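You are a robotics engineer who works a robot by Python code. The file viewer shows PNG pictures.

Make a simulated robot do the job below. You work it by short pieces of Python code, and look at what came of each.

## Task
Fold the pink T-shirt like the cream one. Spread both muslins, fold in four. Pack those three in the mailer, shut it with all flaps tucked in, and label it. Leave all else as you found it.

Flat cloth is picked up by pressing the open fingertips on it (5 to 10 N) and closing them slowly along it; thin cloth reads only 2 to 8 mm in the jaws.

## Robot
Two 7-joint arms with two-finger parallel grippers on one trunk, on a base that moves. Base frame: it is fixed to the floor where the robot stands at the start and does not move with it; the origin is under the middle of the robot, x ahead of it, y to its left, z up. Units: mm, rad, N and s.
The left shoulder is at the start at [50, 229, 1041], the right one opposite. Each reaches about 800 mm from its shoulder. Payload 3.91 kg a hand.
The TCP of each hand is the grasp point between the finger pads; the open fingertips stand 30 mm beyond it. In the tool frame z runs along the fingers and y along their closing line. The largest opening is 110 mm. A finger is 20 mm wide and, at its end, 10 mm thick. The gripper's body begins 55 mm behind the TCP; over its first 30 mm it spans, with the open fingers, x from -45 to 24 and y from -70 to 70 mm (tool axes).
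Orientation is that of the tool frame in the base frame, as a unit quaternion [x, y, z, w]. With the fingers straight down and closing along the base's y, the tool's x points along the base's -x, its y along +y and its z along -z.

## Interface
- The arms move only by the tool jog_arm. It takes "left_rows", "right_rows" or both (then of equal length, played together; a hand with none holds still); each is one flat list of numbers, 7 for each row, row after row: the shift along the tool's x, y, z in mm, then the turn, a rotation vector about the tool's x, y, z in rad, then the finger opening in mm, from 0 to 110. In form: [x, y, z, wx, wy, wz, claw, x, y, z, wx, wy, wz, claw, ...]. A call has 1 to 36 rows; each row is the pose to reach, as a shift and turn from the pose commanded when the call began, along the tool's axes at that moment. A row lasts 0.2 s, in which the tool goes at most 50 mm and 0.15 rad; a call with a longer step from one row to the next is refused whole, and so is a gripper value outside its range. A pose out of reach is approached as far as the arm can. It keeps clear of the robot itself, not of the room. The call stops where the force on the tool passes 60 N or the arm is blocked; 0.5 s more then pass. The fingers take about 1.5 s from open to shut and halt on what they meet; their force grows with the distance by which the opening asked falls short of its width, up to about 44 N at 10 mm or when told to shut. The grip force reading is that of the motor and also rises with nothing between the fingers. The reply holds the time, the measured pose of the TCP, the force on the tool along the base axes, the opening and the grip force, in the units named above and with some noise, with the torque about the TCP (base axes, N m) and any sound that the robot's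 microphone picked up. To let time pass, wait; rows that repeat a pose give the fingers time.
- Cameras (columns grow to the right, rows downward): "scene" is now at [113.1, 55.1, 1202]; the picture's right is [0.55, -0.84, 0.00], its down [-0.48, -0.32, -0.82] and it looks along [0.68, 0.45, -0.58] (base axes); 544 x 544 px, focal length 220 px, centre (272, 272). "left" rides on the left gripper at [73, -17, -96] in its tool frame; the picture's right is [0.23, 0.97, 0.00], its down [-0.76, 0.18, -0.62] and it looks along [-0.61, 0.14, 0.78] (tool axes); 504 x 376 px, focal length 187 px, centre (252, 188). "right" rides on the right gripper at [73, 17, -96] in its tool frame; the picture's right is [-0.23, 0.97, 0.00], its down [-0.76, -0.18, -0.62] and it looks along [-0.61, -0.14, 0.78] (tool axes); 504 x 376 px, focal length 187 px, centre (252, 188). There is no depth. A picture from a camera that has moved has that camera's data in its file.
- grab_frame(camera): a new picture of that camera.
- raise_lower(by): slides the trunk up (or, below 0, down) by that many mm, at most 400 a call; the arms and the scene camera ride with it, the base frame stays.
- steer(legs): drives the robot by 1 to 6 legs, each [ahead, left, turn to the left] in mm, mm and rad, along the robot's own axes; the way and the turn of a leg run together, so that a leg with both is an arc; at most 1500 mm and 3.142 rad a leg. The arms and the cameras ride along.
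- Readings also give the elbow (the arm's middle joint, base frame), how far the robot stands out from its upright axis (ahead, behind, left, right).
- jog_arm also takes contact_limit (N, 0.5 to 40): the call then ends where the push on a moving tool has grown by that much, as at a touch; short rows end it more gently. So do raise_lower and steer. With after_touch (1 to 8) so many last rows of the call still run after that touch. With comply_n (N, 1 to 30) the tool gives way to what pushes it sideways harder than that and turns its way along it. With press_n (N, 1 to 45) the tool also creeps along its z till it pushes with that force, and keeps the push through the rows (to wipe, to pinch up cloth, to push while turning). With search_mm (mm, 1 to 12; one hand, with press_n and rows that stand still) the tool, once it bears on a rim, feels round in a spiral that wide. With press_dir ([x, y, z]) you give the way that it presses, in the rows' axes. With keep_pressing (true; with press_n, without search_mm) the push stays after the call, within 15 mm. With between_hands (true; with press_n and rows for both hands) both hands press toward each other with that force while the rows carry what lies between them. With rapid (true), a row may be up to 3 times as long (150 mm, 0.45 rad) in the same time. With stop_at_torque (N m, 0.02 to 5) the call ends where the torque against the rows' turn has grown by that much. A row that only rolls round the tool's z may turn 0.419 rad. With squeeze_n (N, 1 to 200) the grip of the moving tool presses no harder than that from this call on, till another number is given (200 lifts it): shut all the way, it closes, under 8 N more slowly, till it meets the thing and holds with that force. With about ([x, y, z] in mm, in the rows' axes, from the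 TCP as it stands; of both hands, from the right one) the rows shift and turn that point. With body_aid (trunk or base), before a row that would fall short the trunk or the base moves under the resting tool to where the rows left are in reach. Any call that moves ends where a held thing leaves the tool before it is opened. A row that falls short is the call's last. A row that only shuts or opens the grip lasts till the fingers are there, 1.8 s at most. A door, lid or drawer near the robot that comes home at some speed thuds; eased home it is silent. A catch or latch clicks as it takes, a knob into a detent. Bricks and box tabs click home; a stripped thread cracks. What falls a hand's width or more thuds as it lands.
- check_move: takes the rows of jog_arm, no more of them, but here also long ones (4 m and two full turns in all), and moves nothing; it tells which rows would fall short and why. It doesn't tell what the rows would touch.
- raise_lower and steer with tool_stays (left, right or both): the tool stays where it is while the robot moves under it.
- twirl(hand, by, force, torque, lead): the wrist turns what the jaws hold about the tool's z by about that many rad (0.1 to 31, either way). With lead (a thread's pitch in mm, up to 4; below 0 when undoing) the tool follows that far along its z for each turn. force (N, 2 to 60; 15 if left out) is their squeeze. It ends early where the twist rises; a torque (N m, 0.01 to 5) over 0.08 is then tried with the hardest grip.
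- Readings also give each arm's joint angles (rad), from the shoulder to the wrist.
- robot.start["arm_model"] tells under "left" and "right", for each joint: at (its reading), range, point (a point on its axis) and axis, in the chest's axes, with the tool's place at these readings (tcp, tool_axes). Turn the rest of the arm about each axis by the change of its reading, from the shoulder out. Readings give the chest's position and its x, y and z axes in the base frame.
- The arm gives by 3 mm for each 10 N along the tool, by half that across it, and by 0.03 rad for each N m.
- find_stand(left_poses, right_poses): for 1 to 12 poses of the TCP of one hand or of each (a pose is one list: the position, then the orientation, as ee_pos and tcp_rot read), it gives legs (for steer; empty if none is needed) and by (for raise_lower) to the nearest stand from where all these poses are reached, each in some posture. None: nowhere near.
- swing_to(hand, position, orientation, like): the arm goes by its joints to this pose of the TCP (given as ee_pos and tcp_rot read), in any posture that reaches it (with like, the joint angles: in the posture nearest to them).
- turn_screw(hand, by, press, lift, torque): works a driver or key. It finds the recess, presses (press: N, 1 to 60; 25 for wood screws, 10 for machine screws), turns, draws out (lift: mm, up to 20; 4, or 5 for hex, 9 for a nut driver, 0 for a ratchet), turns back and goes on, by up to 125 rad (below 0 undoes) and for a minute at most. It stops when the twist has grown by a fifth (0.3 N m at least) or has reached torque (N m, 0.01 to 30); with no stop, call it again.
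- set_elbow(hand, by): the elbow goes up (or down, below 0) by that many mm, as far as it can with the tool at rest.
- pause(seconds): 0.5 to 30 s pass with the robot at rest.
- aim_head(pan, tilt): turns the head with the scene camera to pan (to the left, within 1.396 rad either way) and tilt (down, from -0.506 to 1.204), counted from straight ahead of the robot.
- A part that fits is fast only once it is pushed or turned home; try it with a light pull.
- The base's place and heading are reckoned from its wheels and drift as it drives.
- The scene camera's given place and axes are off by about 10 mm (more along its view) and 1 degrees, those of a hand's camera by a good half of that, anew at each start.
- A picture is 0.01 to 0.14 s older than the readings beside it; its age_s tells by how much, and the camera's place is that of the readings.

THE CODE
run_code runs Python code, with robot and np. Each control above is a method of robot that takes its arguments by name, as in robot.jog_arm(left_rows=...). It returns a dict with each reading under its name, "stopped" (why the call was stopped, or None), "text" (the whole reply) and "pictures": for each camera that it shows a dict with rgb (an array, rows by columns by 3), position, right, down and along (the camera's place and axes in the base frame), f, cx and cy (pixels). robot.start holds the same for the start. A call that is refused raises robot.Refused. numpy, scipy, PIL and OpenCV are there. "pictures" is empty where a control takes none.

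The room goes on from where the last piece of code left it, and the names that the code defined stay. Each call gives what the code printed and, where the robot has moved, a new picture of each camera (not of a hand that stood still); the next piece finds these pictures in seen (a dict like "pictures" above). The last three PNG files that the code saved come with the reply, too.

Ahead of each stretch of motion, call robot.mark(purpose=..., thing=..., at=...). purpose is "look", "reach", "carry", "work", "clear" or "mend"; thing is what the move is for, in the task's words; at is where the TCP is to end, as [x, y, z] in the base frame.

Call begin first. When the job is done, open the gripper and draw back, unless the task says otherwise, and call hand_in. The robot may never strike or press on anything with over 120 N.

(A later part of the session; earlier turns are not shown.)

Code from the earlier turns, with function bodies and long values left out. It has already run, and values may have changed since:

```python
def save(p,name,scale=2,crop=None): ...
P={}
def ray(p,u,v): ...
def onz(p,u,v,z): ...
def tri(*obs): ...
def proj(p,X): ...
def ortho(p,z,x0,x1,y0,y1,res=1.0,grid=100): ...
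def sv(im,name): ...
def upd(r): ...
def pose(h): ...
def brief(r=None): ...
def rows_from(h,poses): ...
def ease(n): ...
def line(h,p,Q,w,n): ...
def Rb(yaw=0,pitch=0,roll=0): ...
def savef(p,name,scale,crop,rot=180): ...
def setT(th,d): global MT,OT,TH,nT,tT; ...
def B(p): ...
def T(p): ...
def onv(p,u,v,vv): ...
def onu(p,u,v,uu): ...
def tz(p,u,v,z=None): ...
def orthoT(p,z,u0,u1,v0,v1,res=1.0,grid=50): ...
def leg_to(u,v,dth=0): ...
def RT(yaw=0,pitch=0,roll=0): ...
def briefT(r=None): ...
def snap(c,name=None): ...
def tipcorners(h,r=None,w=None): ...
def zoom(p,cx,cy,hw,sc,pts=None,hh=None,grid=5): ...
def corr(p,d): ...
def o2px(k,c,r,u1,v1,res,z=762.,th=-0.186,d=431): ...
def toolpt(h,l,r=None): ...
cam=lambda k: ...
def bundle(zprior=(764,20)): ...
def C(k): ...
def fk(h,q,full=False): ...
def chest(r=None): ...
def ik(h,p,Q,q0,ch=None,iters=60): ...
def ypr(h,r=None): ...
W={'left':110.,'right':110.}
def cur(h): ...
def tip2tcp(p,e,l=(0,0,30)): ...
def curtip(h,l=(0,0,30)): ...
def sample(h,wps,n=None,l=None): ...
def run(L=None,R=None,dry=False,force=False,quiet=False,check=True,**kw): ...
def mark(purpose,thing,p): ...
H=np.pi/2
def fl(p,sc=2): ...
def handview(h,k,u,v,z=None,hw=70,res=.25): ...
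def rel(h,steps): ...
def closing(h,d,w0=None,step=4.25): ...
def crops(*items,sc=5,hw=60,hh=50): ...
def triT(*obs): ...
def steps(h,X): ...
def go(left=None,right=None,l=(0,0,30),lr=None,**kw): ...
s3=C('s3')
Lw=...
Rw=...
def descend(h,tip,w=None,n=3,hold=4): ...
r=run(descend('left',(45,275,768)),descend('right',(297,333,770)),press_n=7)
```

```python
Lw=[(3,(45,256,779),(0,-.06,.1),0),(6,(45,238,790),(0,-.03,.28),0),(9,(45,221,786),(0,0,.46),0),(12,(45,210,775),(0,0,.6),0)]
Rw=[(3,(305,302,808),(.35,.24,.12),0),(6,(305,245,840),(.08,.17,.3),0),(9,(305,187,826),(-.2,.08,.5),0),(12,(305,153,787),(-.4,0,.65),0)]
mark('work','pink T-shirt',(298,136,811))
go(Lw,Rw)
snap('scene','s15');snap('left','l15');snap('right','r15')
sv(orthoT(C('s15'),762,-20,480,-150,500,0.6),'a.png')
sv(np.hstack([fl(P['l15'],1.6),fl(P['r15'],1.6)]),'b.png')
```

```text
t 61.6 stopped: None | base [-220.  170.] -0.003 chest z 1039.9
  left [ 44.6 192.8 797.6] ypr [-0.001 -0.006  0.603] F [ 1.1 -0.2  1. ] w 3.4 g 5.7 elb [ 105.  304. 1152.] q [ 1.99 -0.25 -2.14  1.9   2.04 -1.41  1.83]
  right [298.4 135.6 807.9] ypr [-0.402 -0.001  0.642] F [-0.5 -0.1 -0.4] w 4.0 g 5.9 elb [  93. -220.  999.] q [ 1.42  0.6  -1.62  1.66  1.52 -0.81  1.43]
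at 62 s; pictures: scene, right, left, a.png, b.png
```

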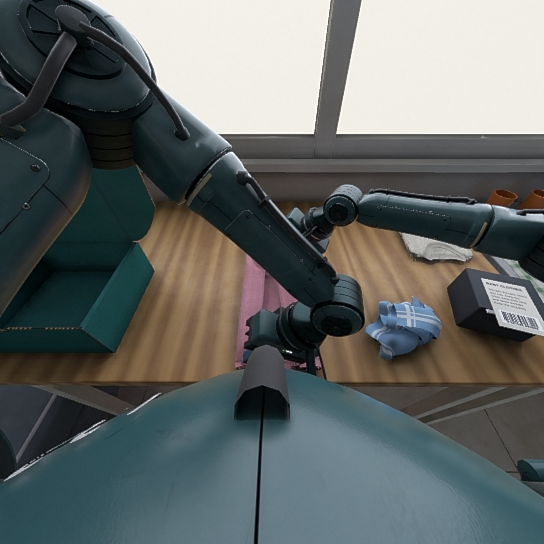

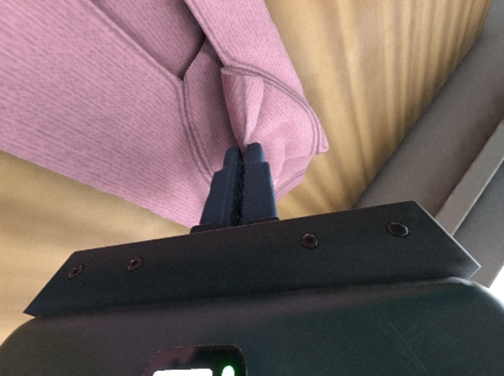

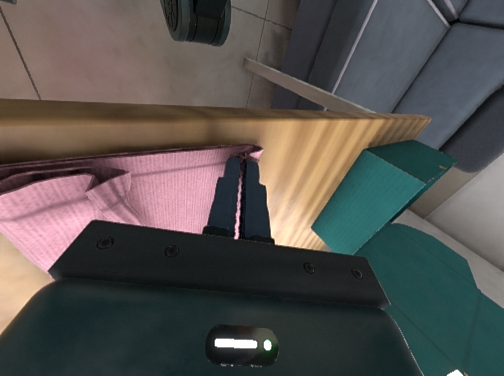

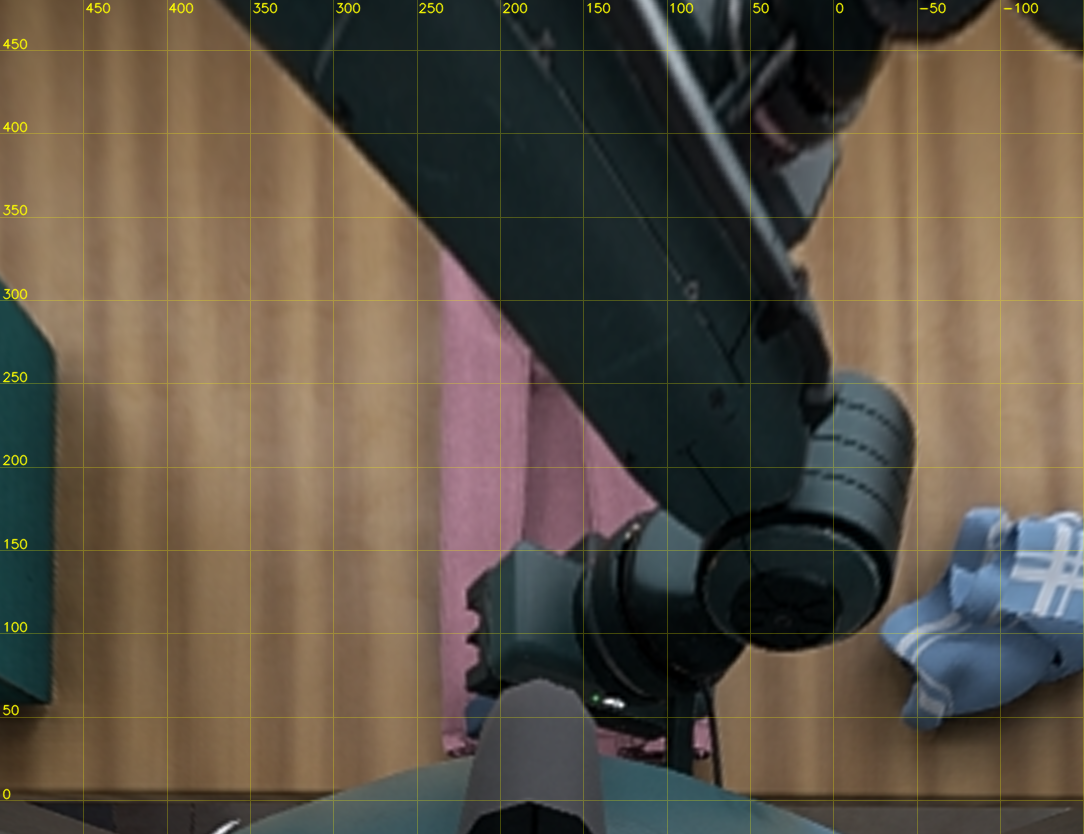

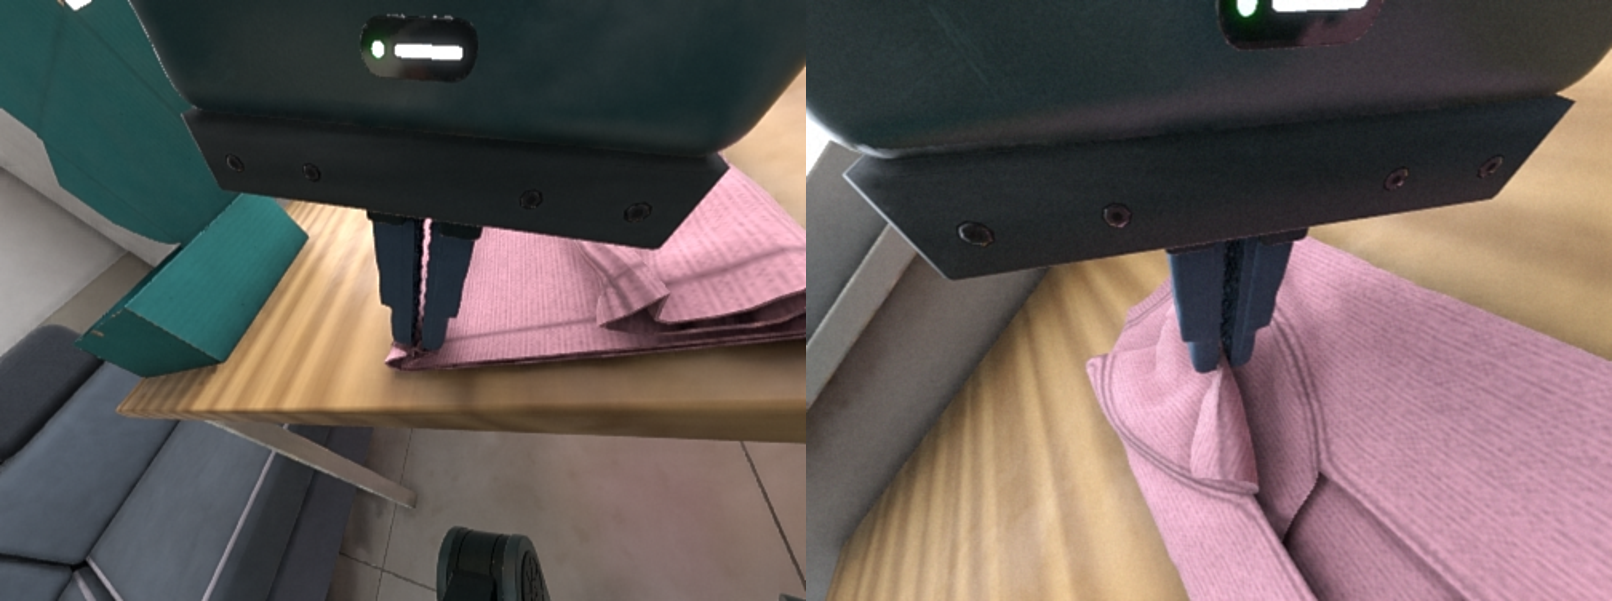

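```python
mark('work','pink T-shirt',(298,126,808))
go([(3,(45,200,773),(0,0,.66),0)],[(3,(305,143,783),(-.4,0,.68),0)],quiet=True)
Lw=[(2,(45,197,774),(0,0,.66),16),(4,(48,176,792),(-.05,0,.58),24),(11,(170,195,850),(-.7,.05,.2),30),(19,(345,208,822),(-1.4,.15,0),30),(22,(378,208,800),(-H,.15,0),30)]
Rw=[(2,(305,140,784),(-.4,0,.68),16),(4,(308,120,802),(-.33,0,.6),24),(12,(355,75,840),(.6,.2,.2),30),(22,(392,95,800),(H,.28,0),30)]
mark('reach','pink T-shirt',(392,87,829))
go(Lw,Rw,dry=True)
```

```text
left max step 24.6 0.122
right max step 15.8 0.14
every row is in reach
at 63 s; pictures: scene, right, left
```

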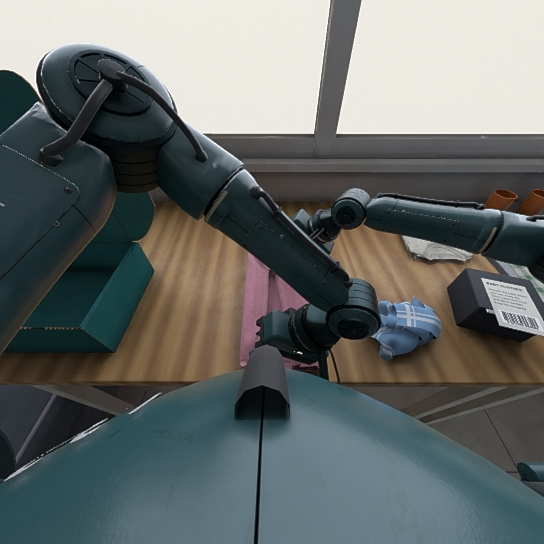

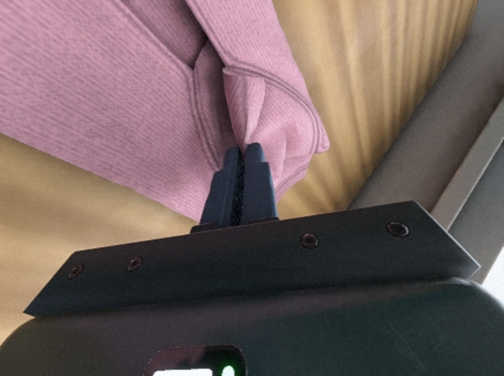

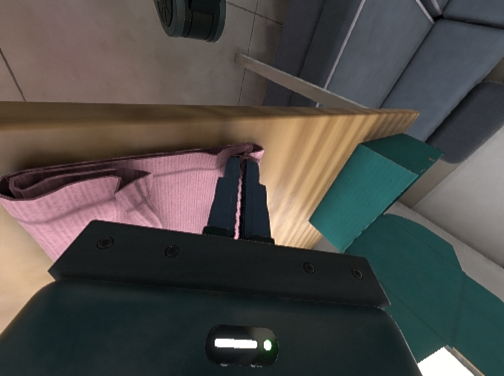

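```python
Lw=[(2,(45,197,774),(0,0,.66),16),(4,(48,176,792),(-.05,0,.58),24),(12,(150,250,860),(-.8,.1,.1),30)]
Rw=[(2,(305,140,784),(-.4,0,.68),16),(4,(308,120,802),(-.33,0,.6),24),(12,(350,60,845),(.55,.2,.15),30)]
go(Lw,Rw)
snap('scene','s16');snap('left','l16');snap('right','r16')
sv(orthoT(C('s16'),765,-20,480,-50,350,0.5),'a.png')
sv(np.hstack([fl(P['l16'],1.6),fl(P['r16'],1.6)]),'b.png')
```

```text
t 66.2 stopped: None | base [-220.  170.] -0.003 chest z 1042.5
  left [145.5 251.  889.1] ypr [-0.803  0.097  0.103] F [-0.  -0.3  0.3] w 30.2 g 0.0 elb [  86.  542. 1147.] q [ 1.98  0.55 -1.87  2.15  1.68 -1.31  0.76]
  right [347.3  52.8 874.7] ypr [0.552 0.203 0.149] F [-0.6  0.5 -0.1] w 31.1 g 0.1 elb [ 109. -195. 1051.] q [ 1.6   0.51 -1.56  1.32  1.68 -1.36  0.24]
at 66 s; pictures: scene, right, left, a.png, b.png
```

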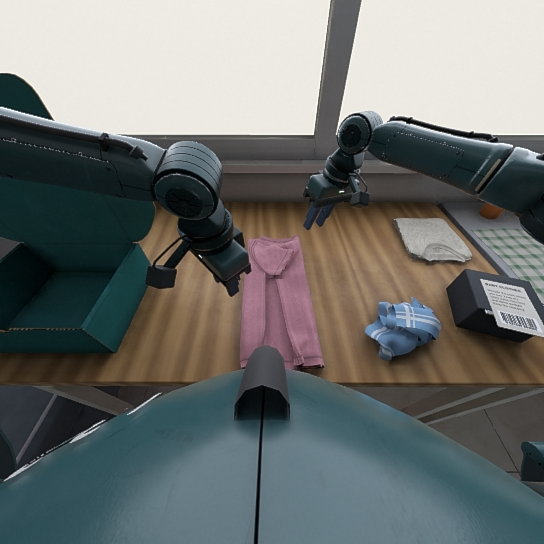

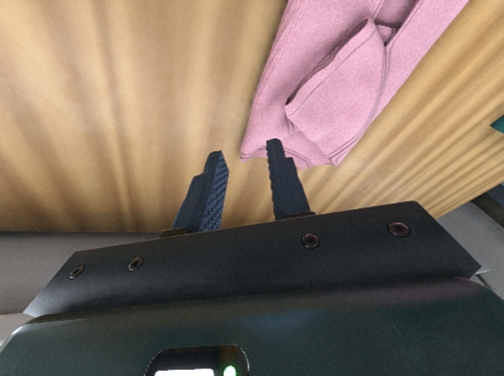

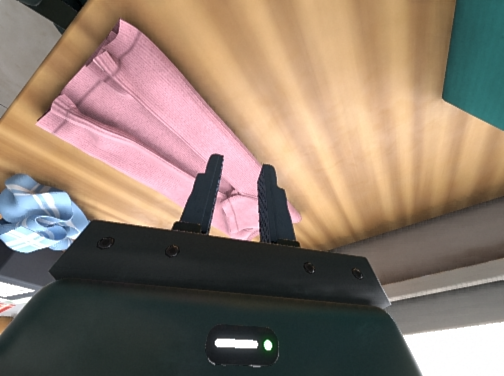

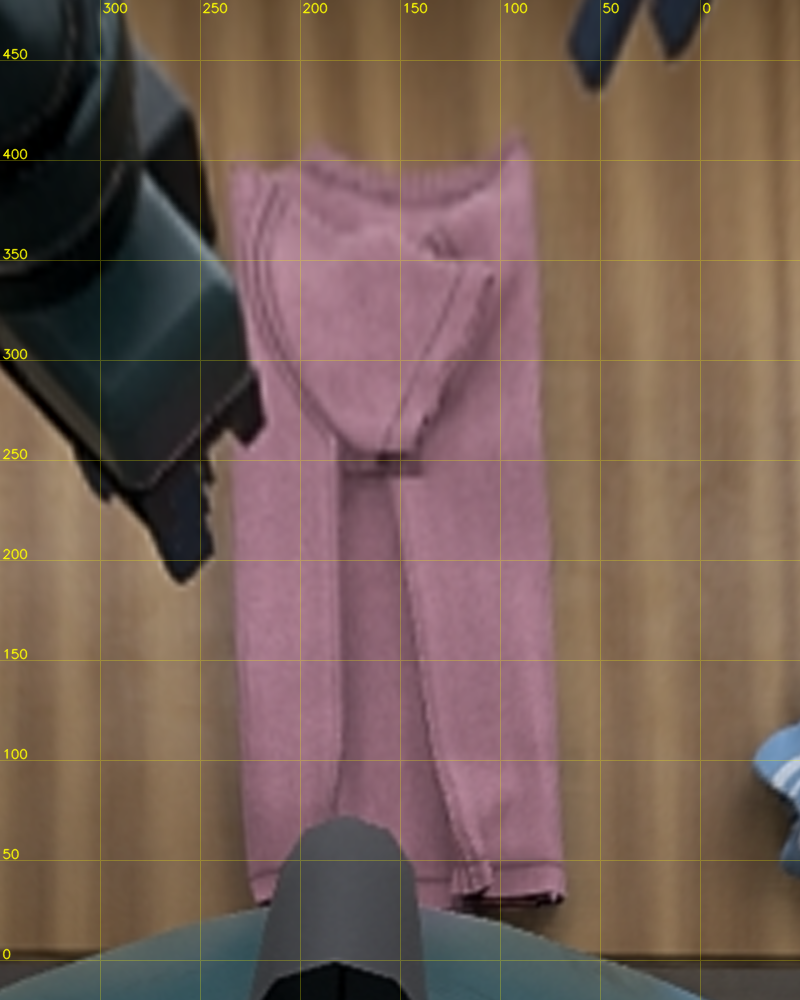

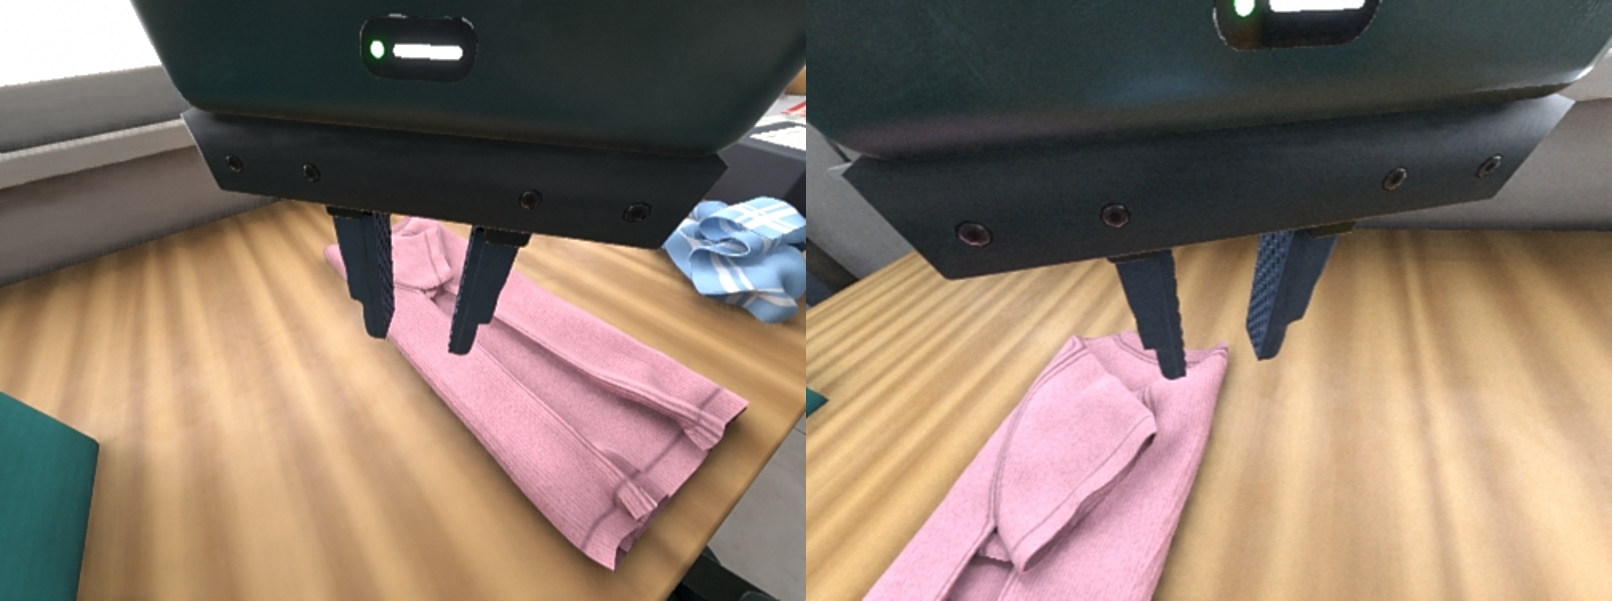

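```python
Lw=[(6,(310,228,825),(-1.35,.15,0),30),(10,(376,220,790),(-H,.15,0),30)]
Rw=[(6,(375,85,815),(1.25,.28,.03),30),(10,(383,94,790),(H,.3,0),30)]
go(Lw,Rw)
snap('scene','s17');snap('left','l17');snap('right','r17')
sv(np.hstack([handview('left','l17',376,220,764),handview('right','r17',383,94,764)]),'b.png')
```

```text
t 68.8 stopped: None | base [-220.  170.] -0.003 chest z 1039.2
  left [376.3 224.9 819.7] ypr [-1.566  0.155 -0.004] F [ 0.1  0.2 -0.3] w 30.2 g 0.1 elb [ 140.  434. 1046.] q [ 1.6   0.19 -1.78  0.91  1.85 -1.34 -0.88]
  right [383.4  84.9 819.4] ypr [ 1.574  0.303 -0.007] F [-0.2 -0.1  0. ] w 31.1 g 0.0 elb [ 129. -134. 1011.] q [ 1.48  0.3  -1.51  0.94  1.72 -1.36 -0.97]
at 69 s; pictures: scene, right, left, b.png
```

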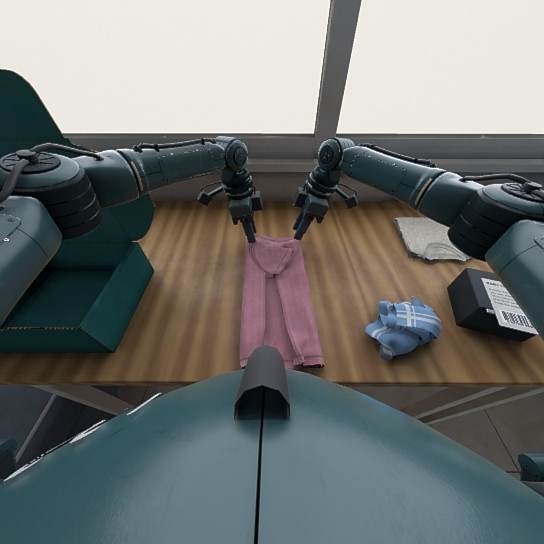

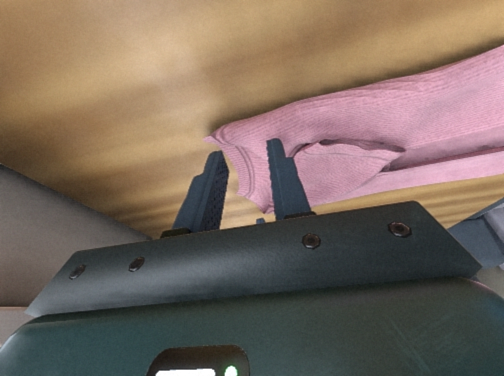

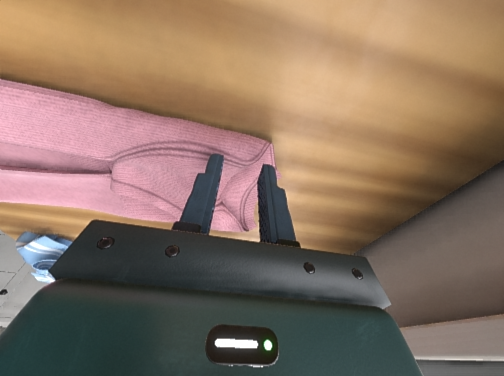

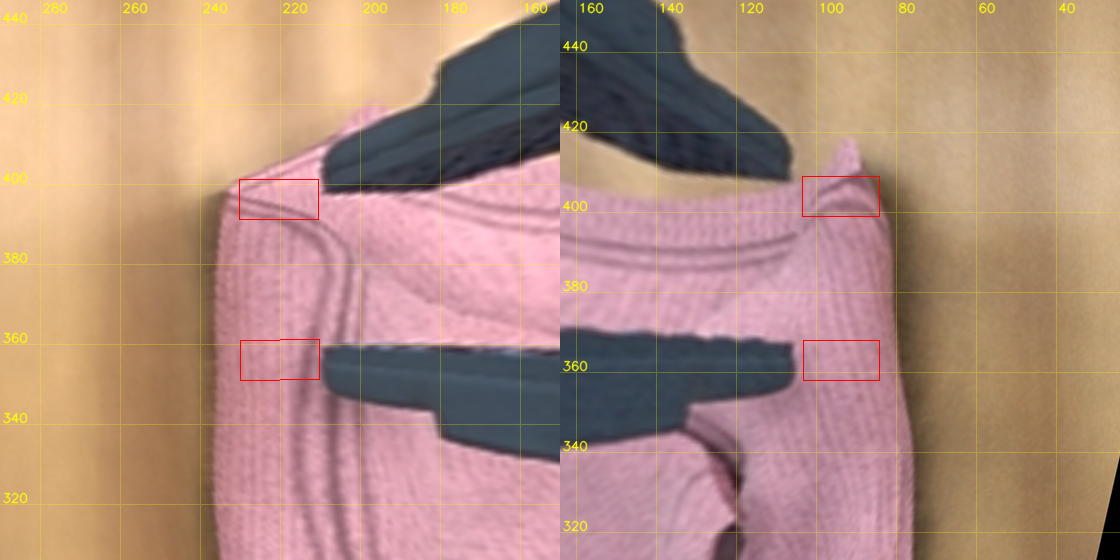

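```python
mark('reach','pink T-shirt',(383,86,792))
r=run(descend('left',(375,220,769),hold=5),descend('right',(383,94,770),hold=5),press_n=8)
print(curtip('left'),curtip('right'))
if min(r['left_ft_force'][2],r['right_ft_force'][2])>4:
    mark('work','pink T-shirt',(372,86,792))
    run(closing('left',(-11,0,0)),closing('right',(-11,0,0)),press_n=8)
snap('left','l18');snap('right','r18'); sv(crops('l18','r18'),'a.png')
```

```text
t 70.6 stopped: None | base [-220.  170.] -0.003 chest z 1039.1
  left [374.7 222.3 793.1] ypr [-1.568  0.156  0.   ] F [ 0.3 -0.1  7.3] w 30.2 g 0.0 elb [ 140.  431. 1030.] q [ 1.55  0.18 -1.78  0.9   1.81 -1.3  -0.88]
  right [382.7  89.  790.8] ypr [ 1.573  0.305 -0.   ] F [-0.8 -1.5  8.2] w 30.1 g 0.1 elb [ 129. -126.  995.] q [ 1.42  0.27 -1.51  0.9   1.7  -1.33 -0.99]
[374.69846657 217.65393016 763.46650394] [382.66424208  98.01984579 762.18571094]
t 72.6 stopped: None | base [-220.  170.] -0.003 chest z 1039.1
  left [365.  222.1 793. ] ypr [-1.572  0.159  0.001] F [1.8 0.1 8. ] w 5.3 g 11.6 elb [ 138.  442. 1032.] q [ 1.56  0.21 -1.78  0.98  1.8  -1.28 -0.84]
  right [372.8  89.9 790.8] ypr [ 1.572  0.31  -0.007] F [ 0.8 -0.5  9.8] w 0.0 g 34.2 elb [ 126. -138.  994.] q [ 1.42  0.31 -1.51  0.99  1.69 -1.31 -0.94]
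at 73 s; pictures: scene, right, left, a.png
```

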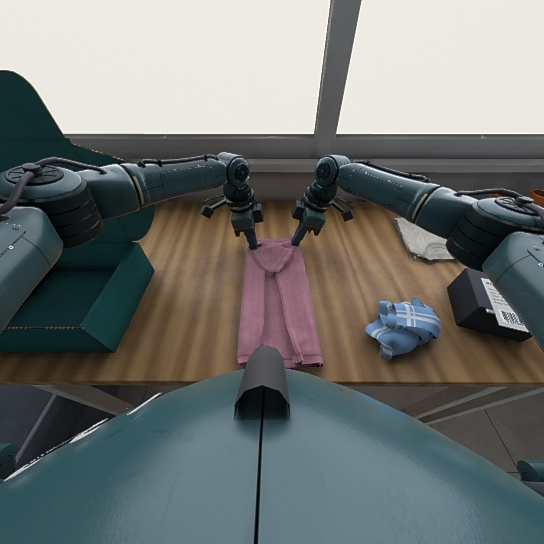

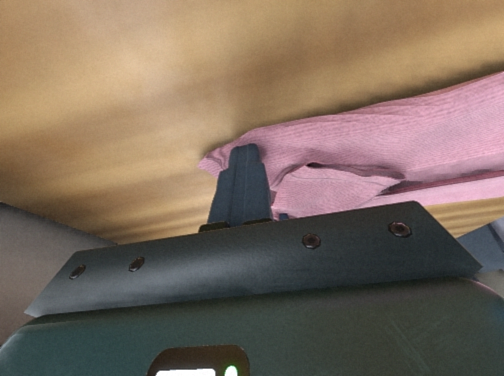

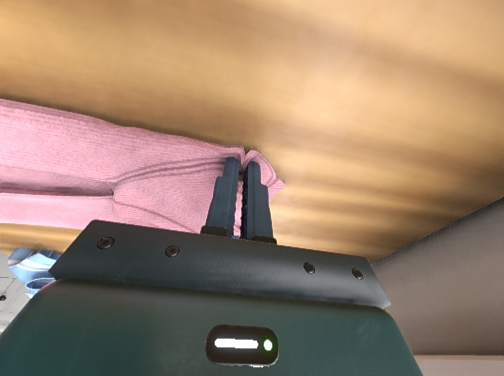

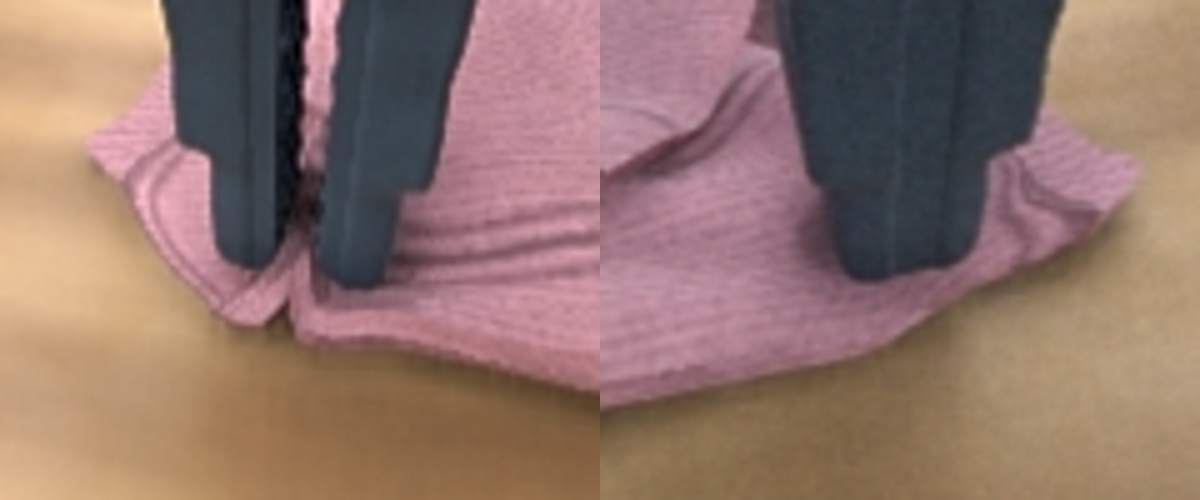

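```python
sv(np.hstack([handview('left','l18',376,220,762),handview('right','r18',383,94,762)]),'b.png')
```

```text
at 73 s; pictures: b.png
```

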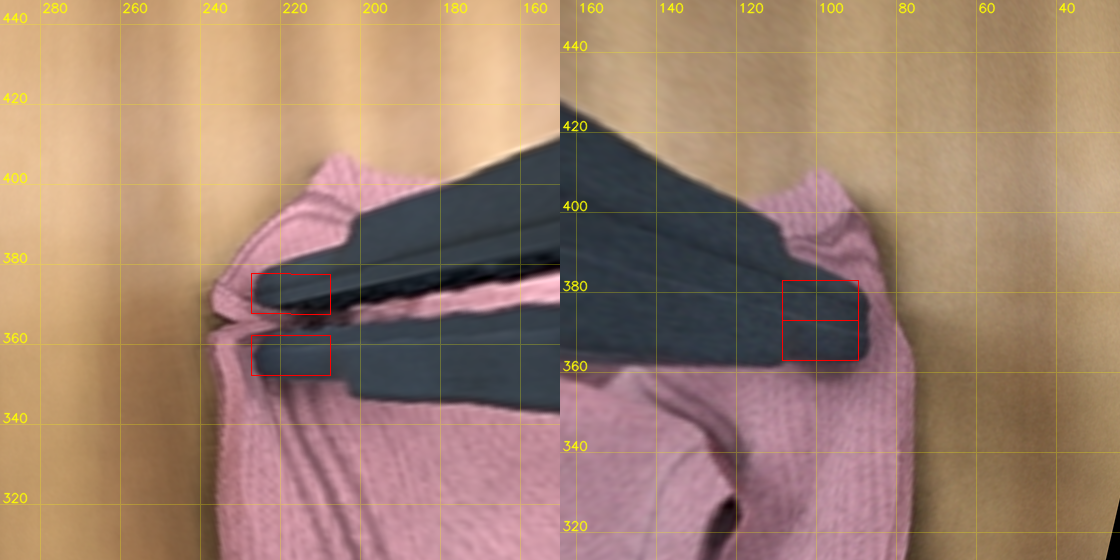

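```python
mark('mend','pink T-shirt',(377,94,792))
go(None,[(2,(374,99,779),(H,.25,0),4),(5,(377,97,779),(H,.12,0),38),(7,(377,97,772),(H,.1,0),38)],quiet=True)
r=run(None,descend('right',(377,97,767),n=2,hold=5),press_n=9)
snap('right','r19')
if r['right_ft_force'][2]>5:
    run(None,closing('right',(-12,0,0)),press_n=9)
snap('right','r20'); sv(crops('r19','r20'),'a.png')
```

```text
t 76.0 stopped: None | base [-220.  170.] -0.003 chest z 1039.4
  left [364.8 222.1 792.9] ypr [-1.572  0.158  0.002] F [1.6 0.1 8.3] w 5.3 g 11.9 elb [ 138.  442. 1031.] q [ 1.56  0.21 -1.78  0.98  1.8  -1.28 -0.84]
  right [376.6  95.4 790.2] ypr [1.574 0.093 0.003] F [-1.6 -1.5  8.8] w 38.0 g 0.7 elb [ 136.  -98. 1007.] q [ 1.47  0.18 -1.58  0.87  1.59 -1.42 -0.89]
t 78.2 stopped: None | base [-220.  170.] -0.003 chest z 1039.4
  left [364.6 222.3 792.9] ypr [-1.572  0.159  0.001] F [ 1.7 -0.9  7.9] w 5.3 g 11.8 elb [ 138.  443. 1031.] q [ 1.56  0.22 -1.78  0.98  1.8  -1.28 -0.84]
  right [365.7  96.  790.4] ypr [ 1.574  0.097 -0.005] F [1.6 0.3 9.3] w 5.7 g 5.0 elb [ 133. -111. 1006.] q [ 1.46  0.22 -1.58  0.97  1.58 -1.41 -0.83]
at 78 s; pictures: scene, right, a.png
```

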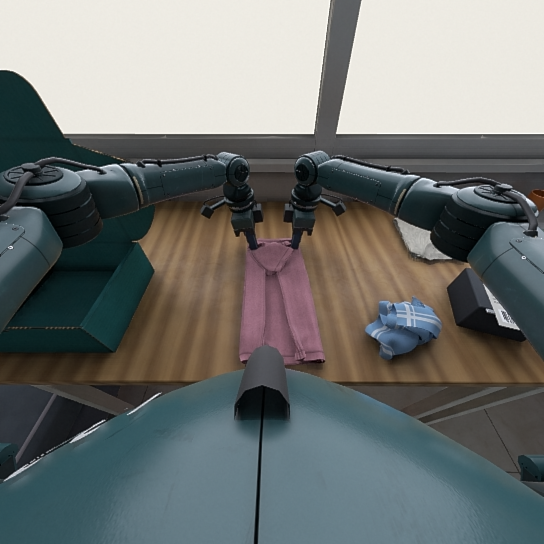

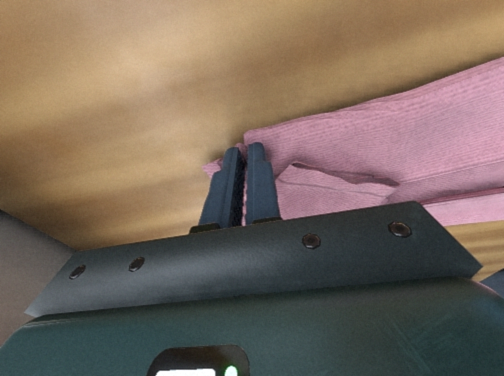

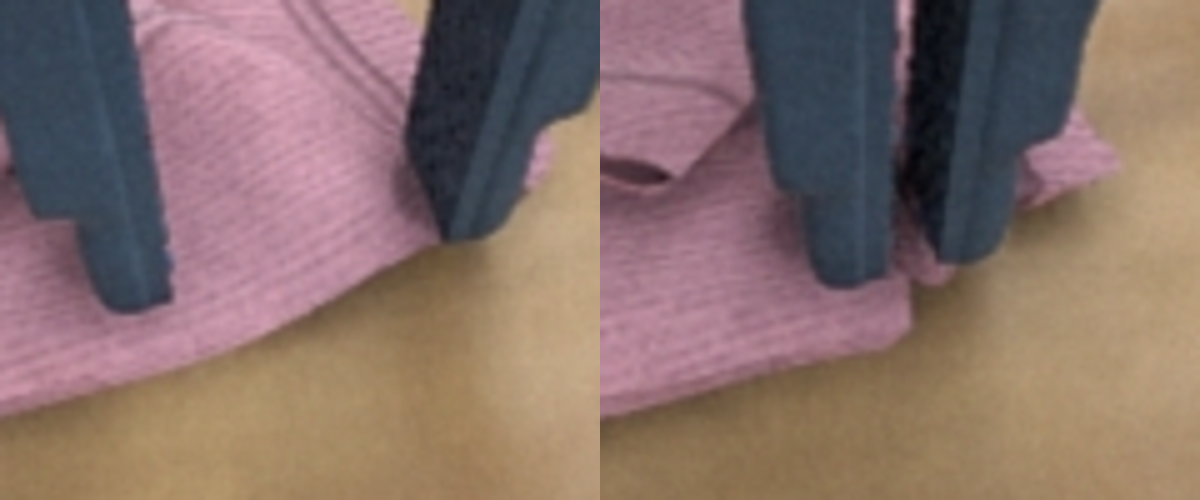

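```python
mark('work','pink T-shirt',(75,88,815))
Lw=[(3,(352,218,808),(-H,.16,.05),0),(7,(305,219,858),(-H,.17,.14),0),(10,(250,219,876),(-H,.18,.22),0)]
Rw=[(3,(352,98,808),(H,.12,-.05),0),(7,(305,97,858),(H,.16,-.14),0),(10,(250,97,876),(H,.18,-.22),0)]
r=go(Lw,Rw)
snap('scene','s21');snap('left','l21');snap('right','r21')
sv(np.hstack([fl(P['l21'],1.6),fl(P['r21'],1.6)]),'b.png')
```

```text
t 80.7 stopped: None | base [-220.  170.] -0.003 chest z 1041.3
  left [242.8 224.2 900.7] ypr [-1.567  0.176  0.217] F [ 0.  -0.6  0.5] w 5.1 g 10.1 elb [  99.  537. 1112.] q [ 1.84  0.54 -1.76  1.85  1.61 -1.24 -0.22]
  right [243.5  92.  900.6] ypr [ 1.571  0.179 -0.213] F [-0.7  0.4 -0.6] w 2.5 g 43.3 elb [  95. -219. 1057.] q [ 1.62  0.6  -1.5   1.86  1.49 -1.42 -0.28]
at 81 s; pictures: scene, right, left, b.png
```

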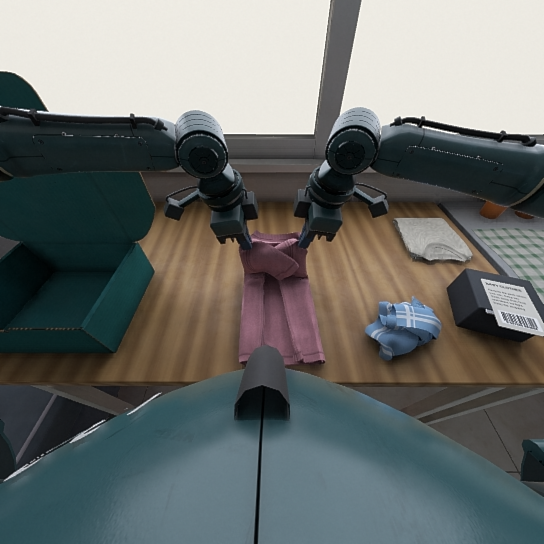

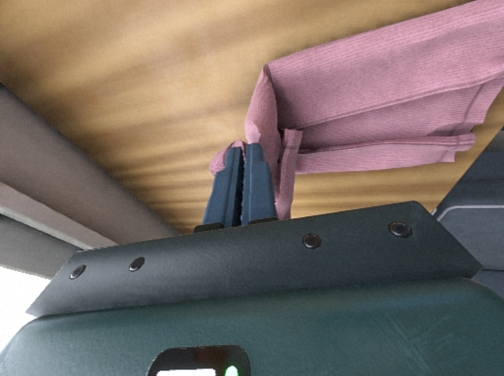

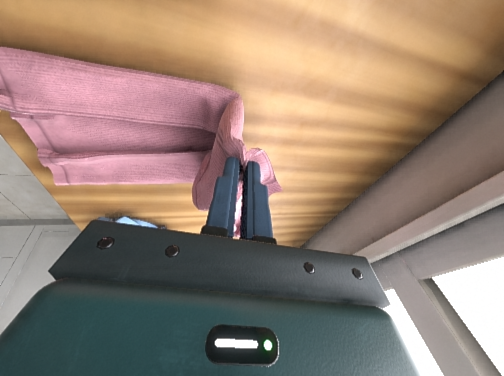

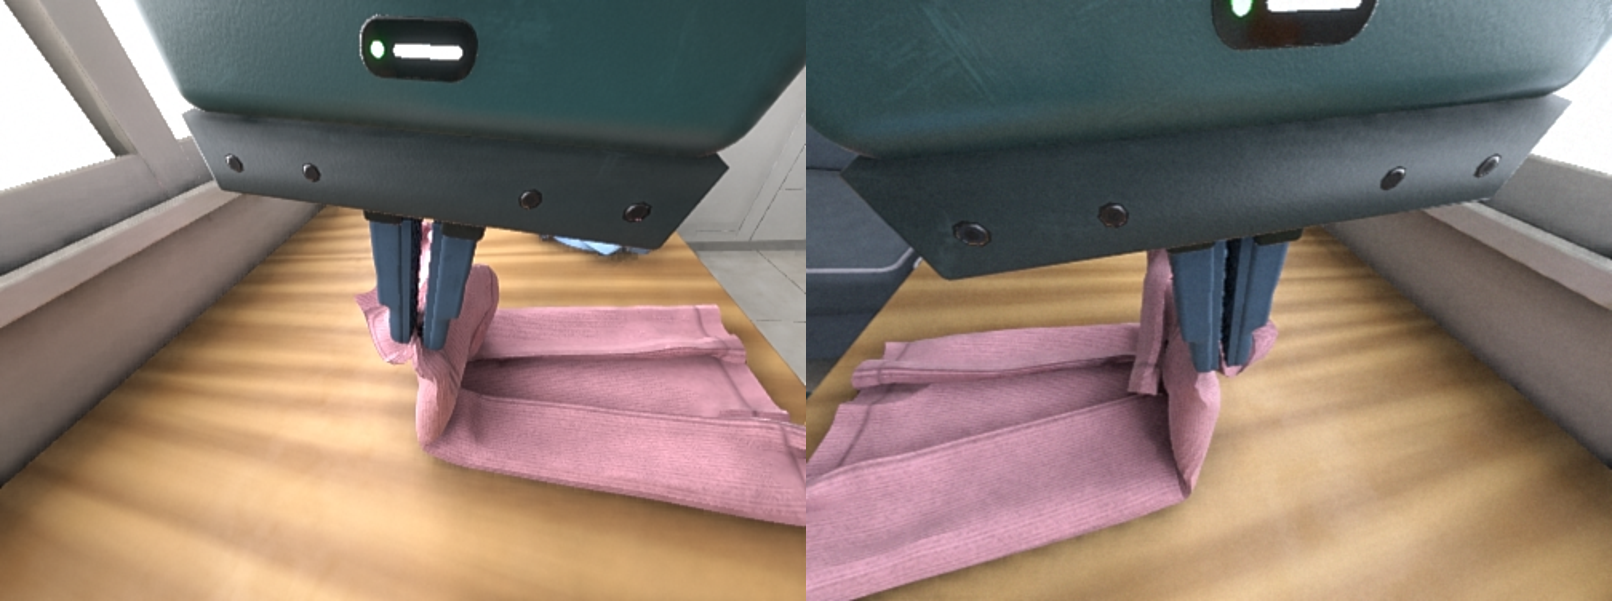

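```python
upd(robot.steer(legs=[[-70,0,0]])); briefT()
Lw=[(4,(130,218,846),(-H,.18,.4),0),(9,(88,217,795),(-H,.18,.68),0)]
Rw=[(4,(130,96,846),(H,.18,-.4),0),(9,(88,95,795),(H,.18,-.68),0)]
r=go(Lw,Rw)
snap('scene','s22');snap('left','l22');snap('right','r22')
sv(orthoT(C('s22'),768,-20,330,-50,350,0.5),'a.png')
sv(np.hstack([fl(P['l22'],1.6),fl(P['r22'],1.6)]),'b.png')
```

```text
t 81.9 stopped: None | base [-287.  166.] -0.005 chest z 1041.4
  left [171.9 224.3 901. ] ypr [-1.567  0.176  0.215] F [-0.4 -0.4  0.1] w 5.1 g 10.4 elb [  29.  537. 1112.] q [ 1.84  0.54 -1.76  1.85  1.62 -1.24 -0.23]
  right [172.8  92.4 900.5] ypr [ 1.571  0.179 -0.213] F [-0.8  0.3 -0.4] w 2.5 g 44.2 elb [  23. -220. 1057.] q [ 1.62  0.6  -1.5   1.86  1.49 -1.42 -0.28]
t 84.3 stopped: None | base [-288.  166.] -0.005 chest z 1042.9
  left [ 68.3 220.8 817.4] ypr [-1.568  0.182  0.675] F [-0.5 -0.9  1.6] w 4.7 g 9.1 elb [  48.  511. 1069.] q [ 1.69  0.44 -2.02  2.41  0.66 -1.43  0.66]
  right [ 68.4  90.6 818.3] ypr [ 1.57   0.181 -0.679] F [-0.6  0.2  0.1] w 2.4 g 43.7 elb [  16. -227.  999.] q [ 1.42  0.62 -1.79  2.46  0.55 -1.54  0.4 ]
at 84 s; pictures: scene, right, left, a.png, b.png
```

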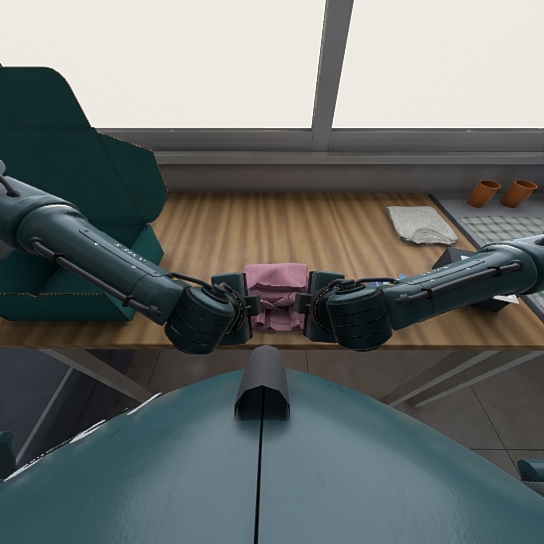

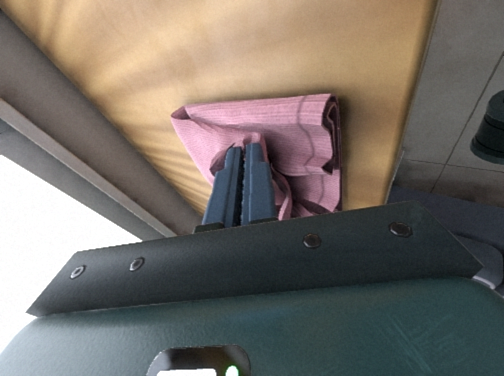

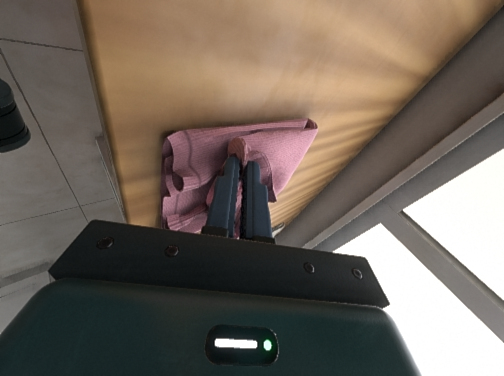

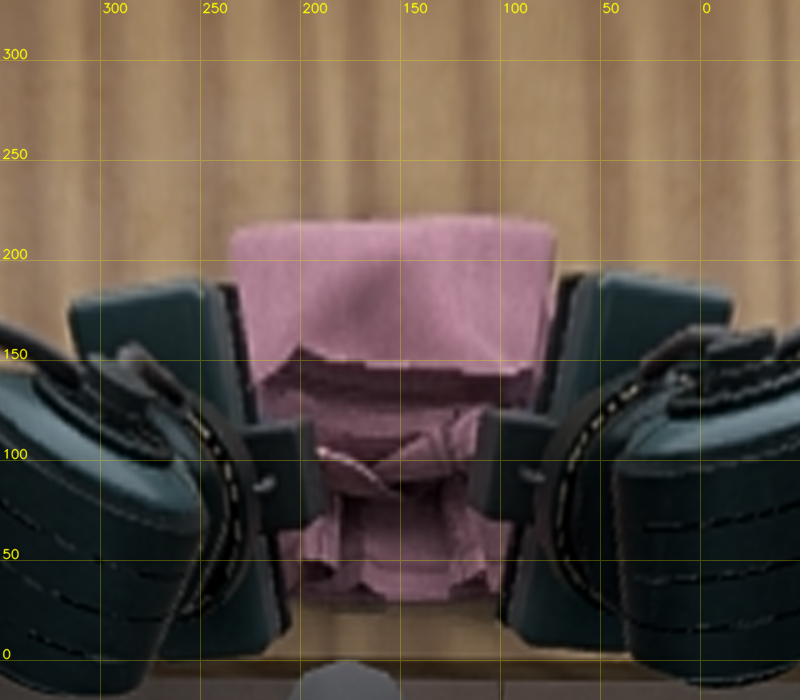

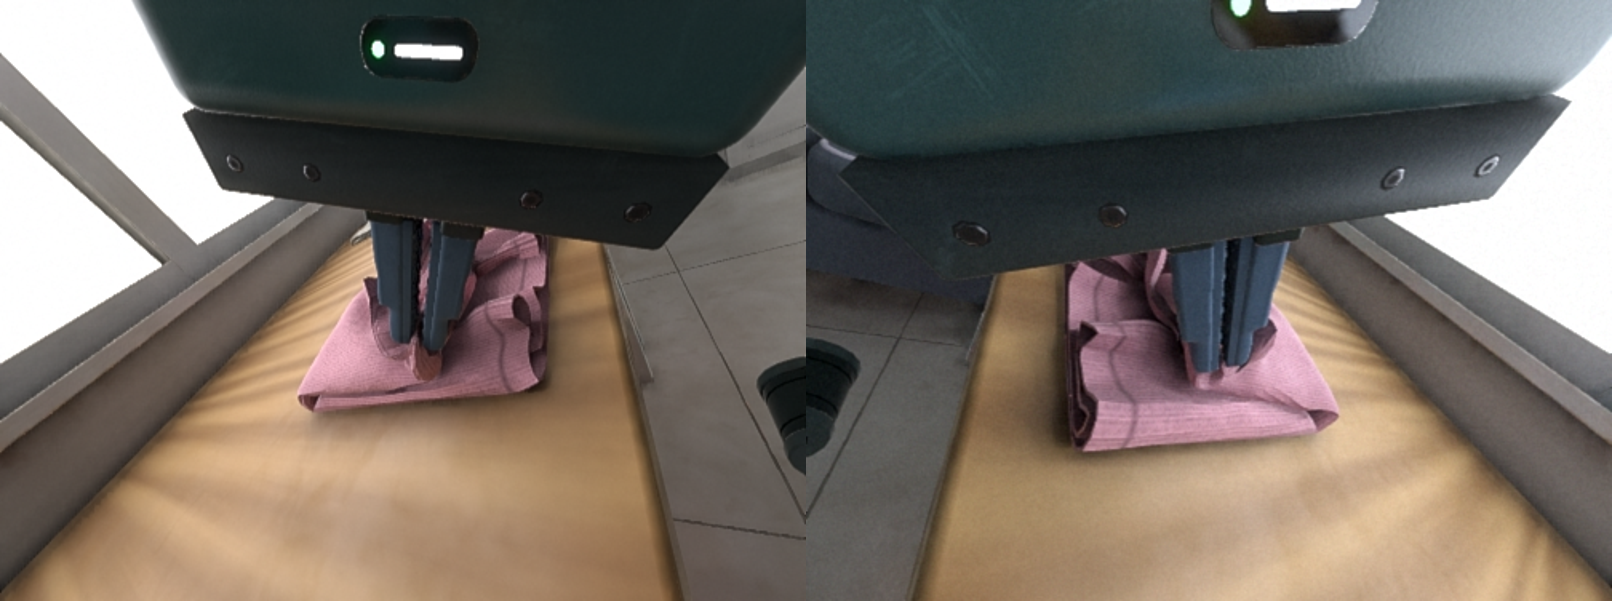

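```python
Lw=[(2,(82,217,791),(-H,.18,.65),16),(4,(64,219,797),(-H,.2,.54),22),(6,(55,235,822),(-H,.2,.4),26),(10,(85,290,865),(-1.3,.15,.15),30)]
Rw=[(2,(82,95,791),(H,.18,-.65),16),(4,(64,93,797),(H,.2,-.54),22),(6,(55,77,822),(H,.2,-.4),26),(10,(85,15,870),(1.3,.15,-.15),30)]
mark('clear','pink T-shirt',(80,10,900))
r=go(Lw,Rw)
snap('scene','s23');snap('left','l23');snap('right','r23')
sv(orthoT(C('s23'),772,-20,520,-450,350,0.6),'a.png')
sv(np.hstack([fl(P['l23'],1.6),fl(P['r23'],1.6)]),'b.png')
```

```text
t 86.8 stopped: None | base [-288.  166.] -0.005 chest z 1041.9
  left [ 79.5 293.4 894.9] ypr [-1.307  0.148  0.156] F [-0.2 -0.4  0.5] w 30.5 g 0.0 elb [ -21.  603. 1120.] q [ 1.94  0.79 -1.82  2.25  1.6  -1.3   0.16]
  right [ 79.5  12.  899.4] ypr [ 1.303  0.151 -0.149] F [-0.7  0.1 -0.2] w 28.4 g 0.1 elb [ -40. -295. 1061.] q [ 1.66  0.92 -1.5   2.26  1.54 -1.5   0.06]
at 87 s; pictures: scene, right, left, a.png, b.png
```

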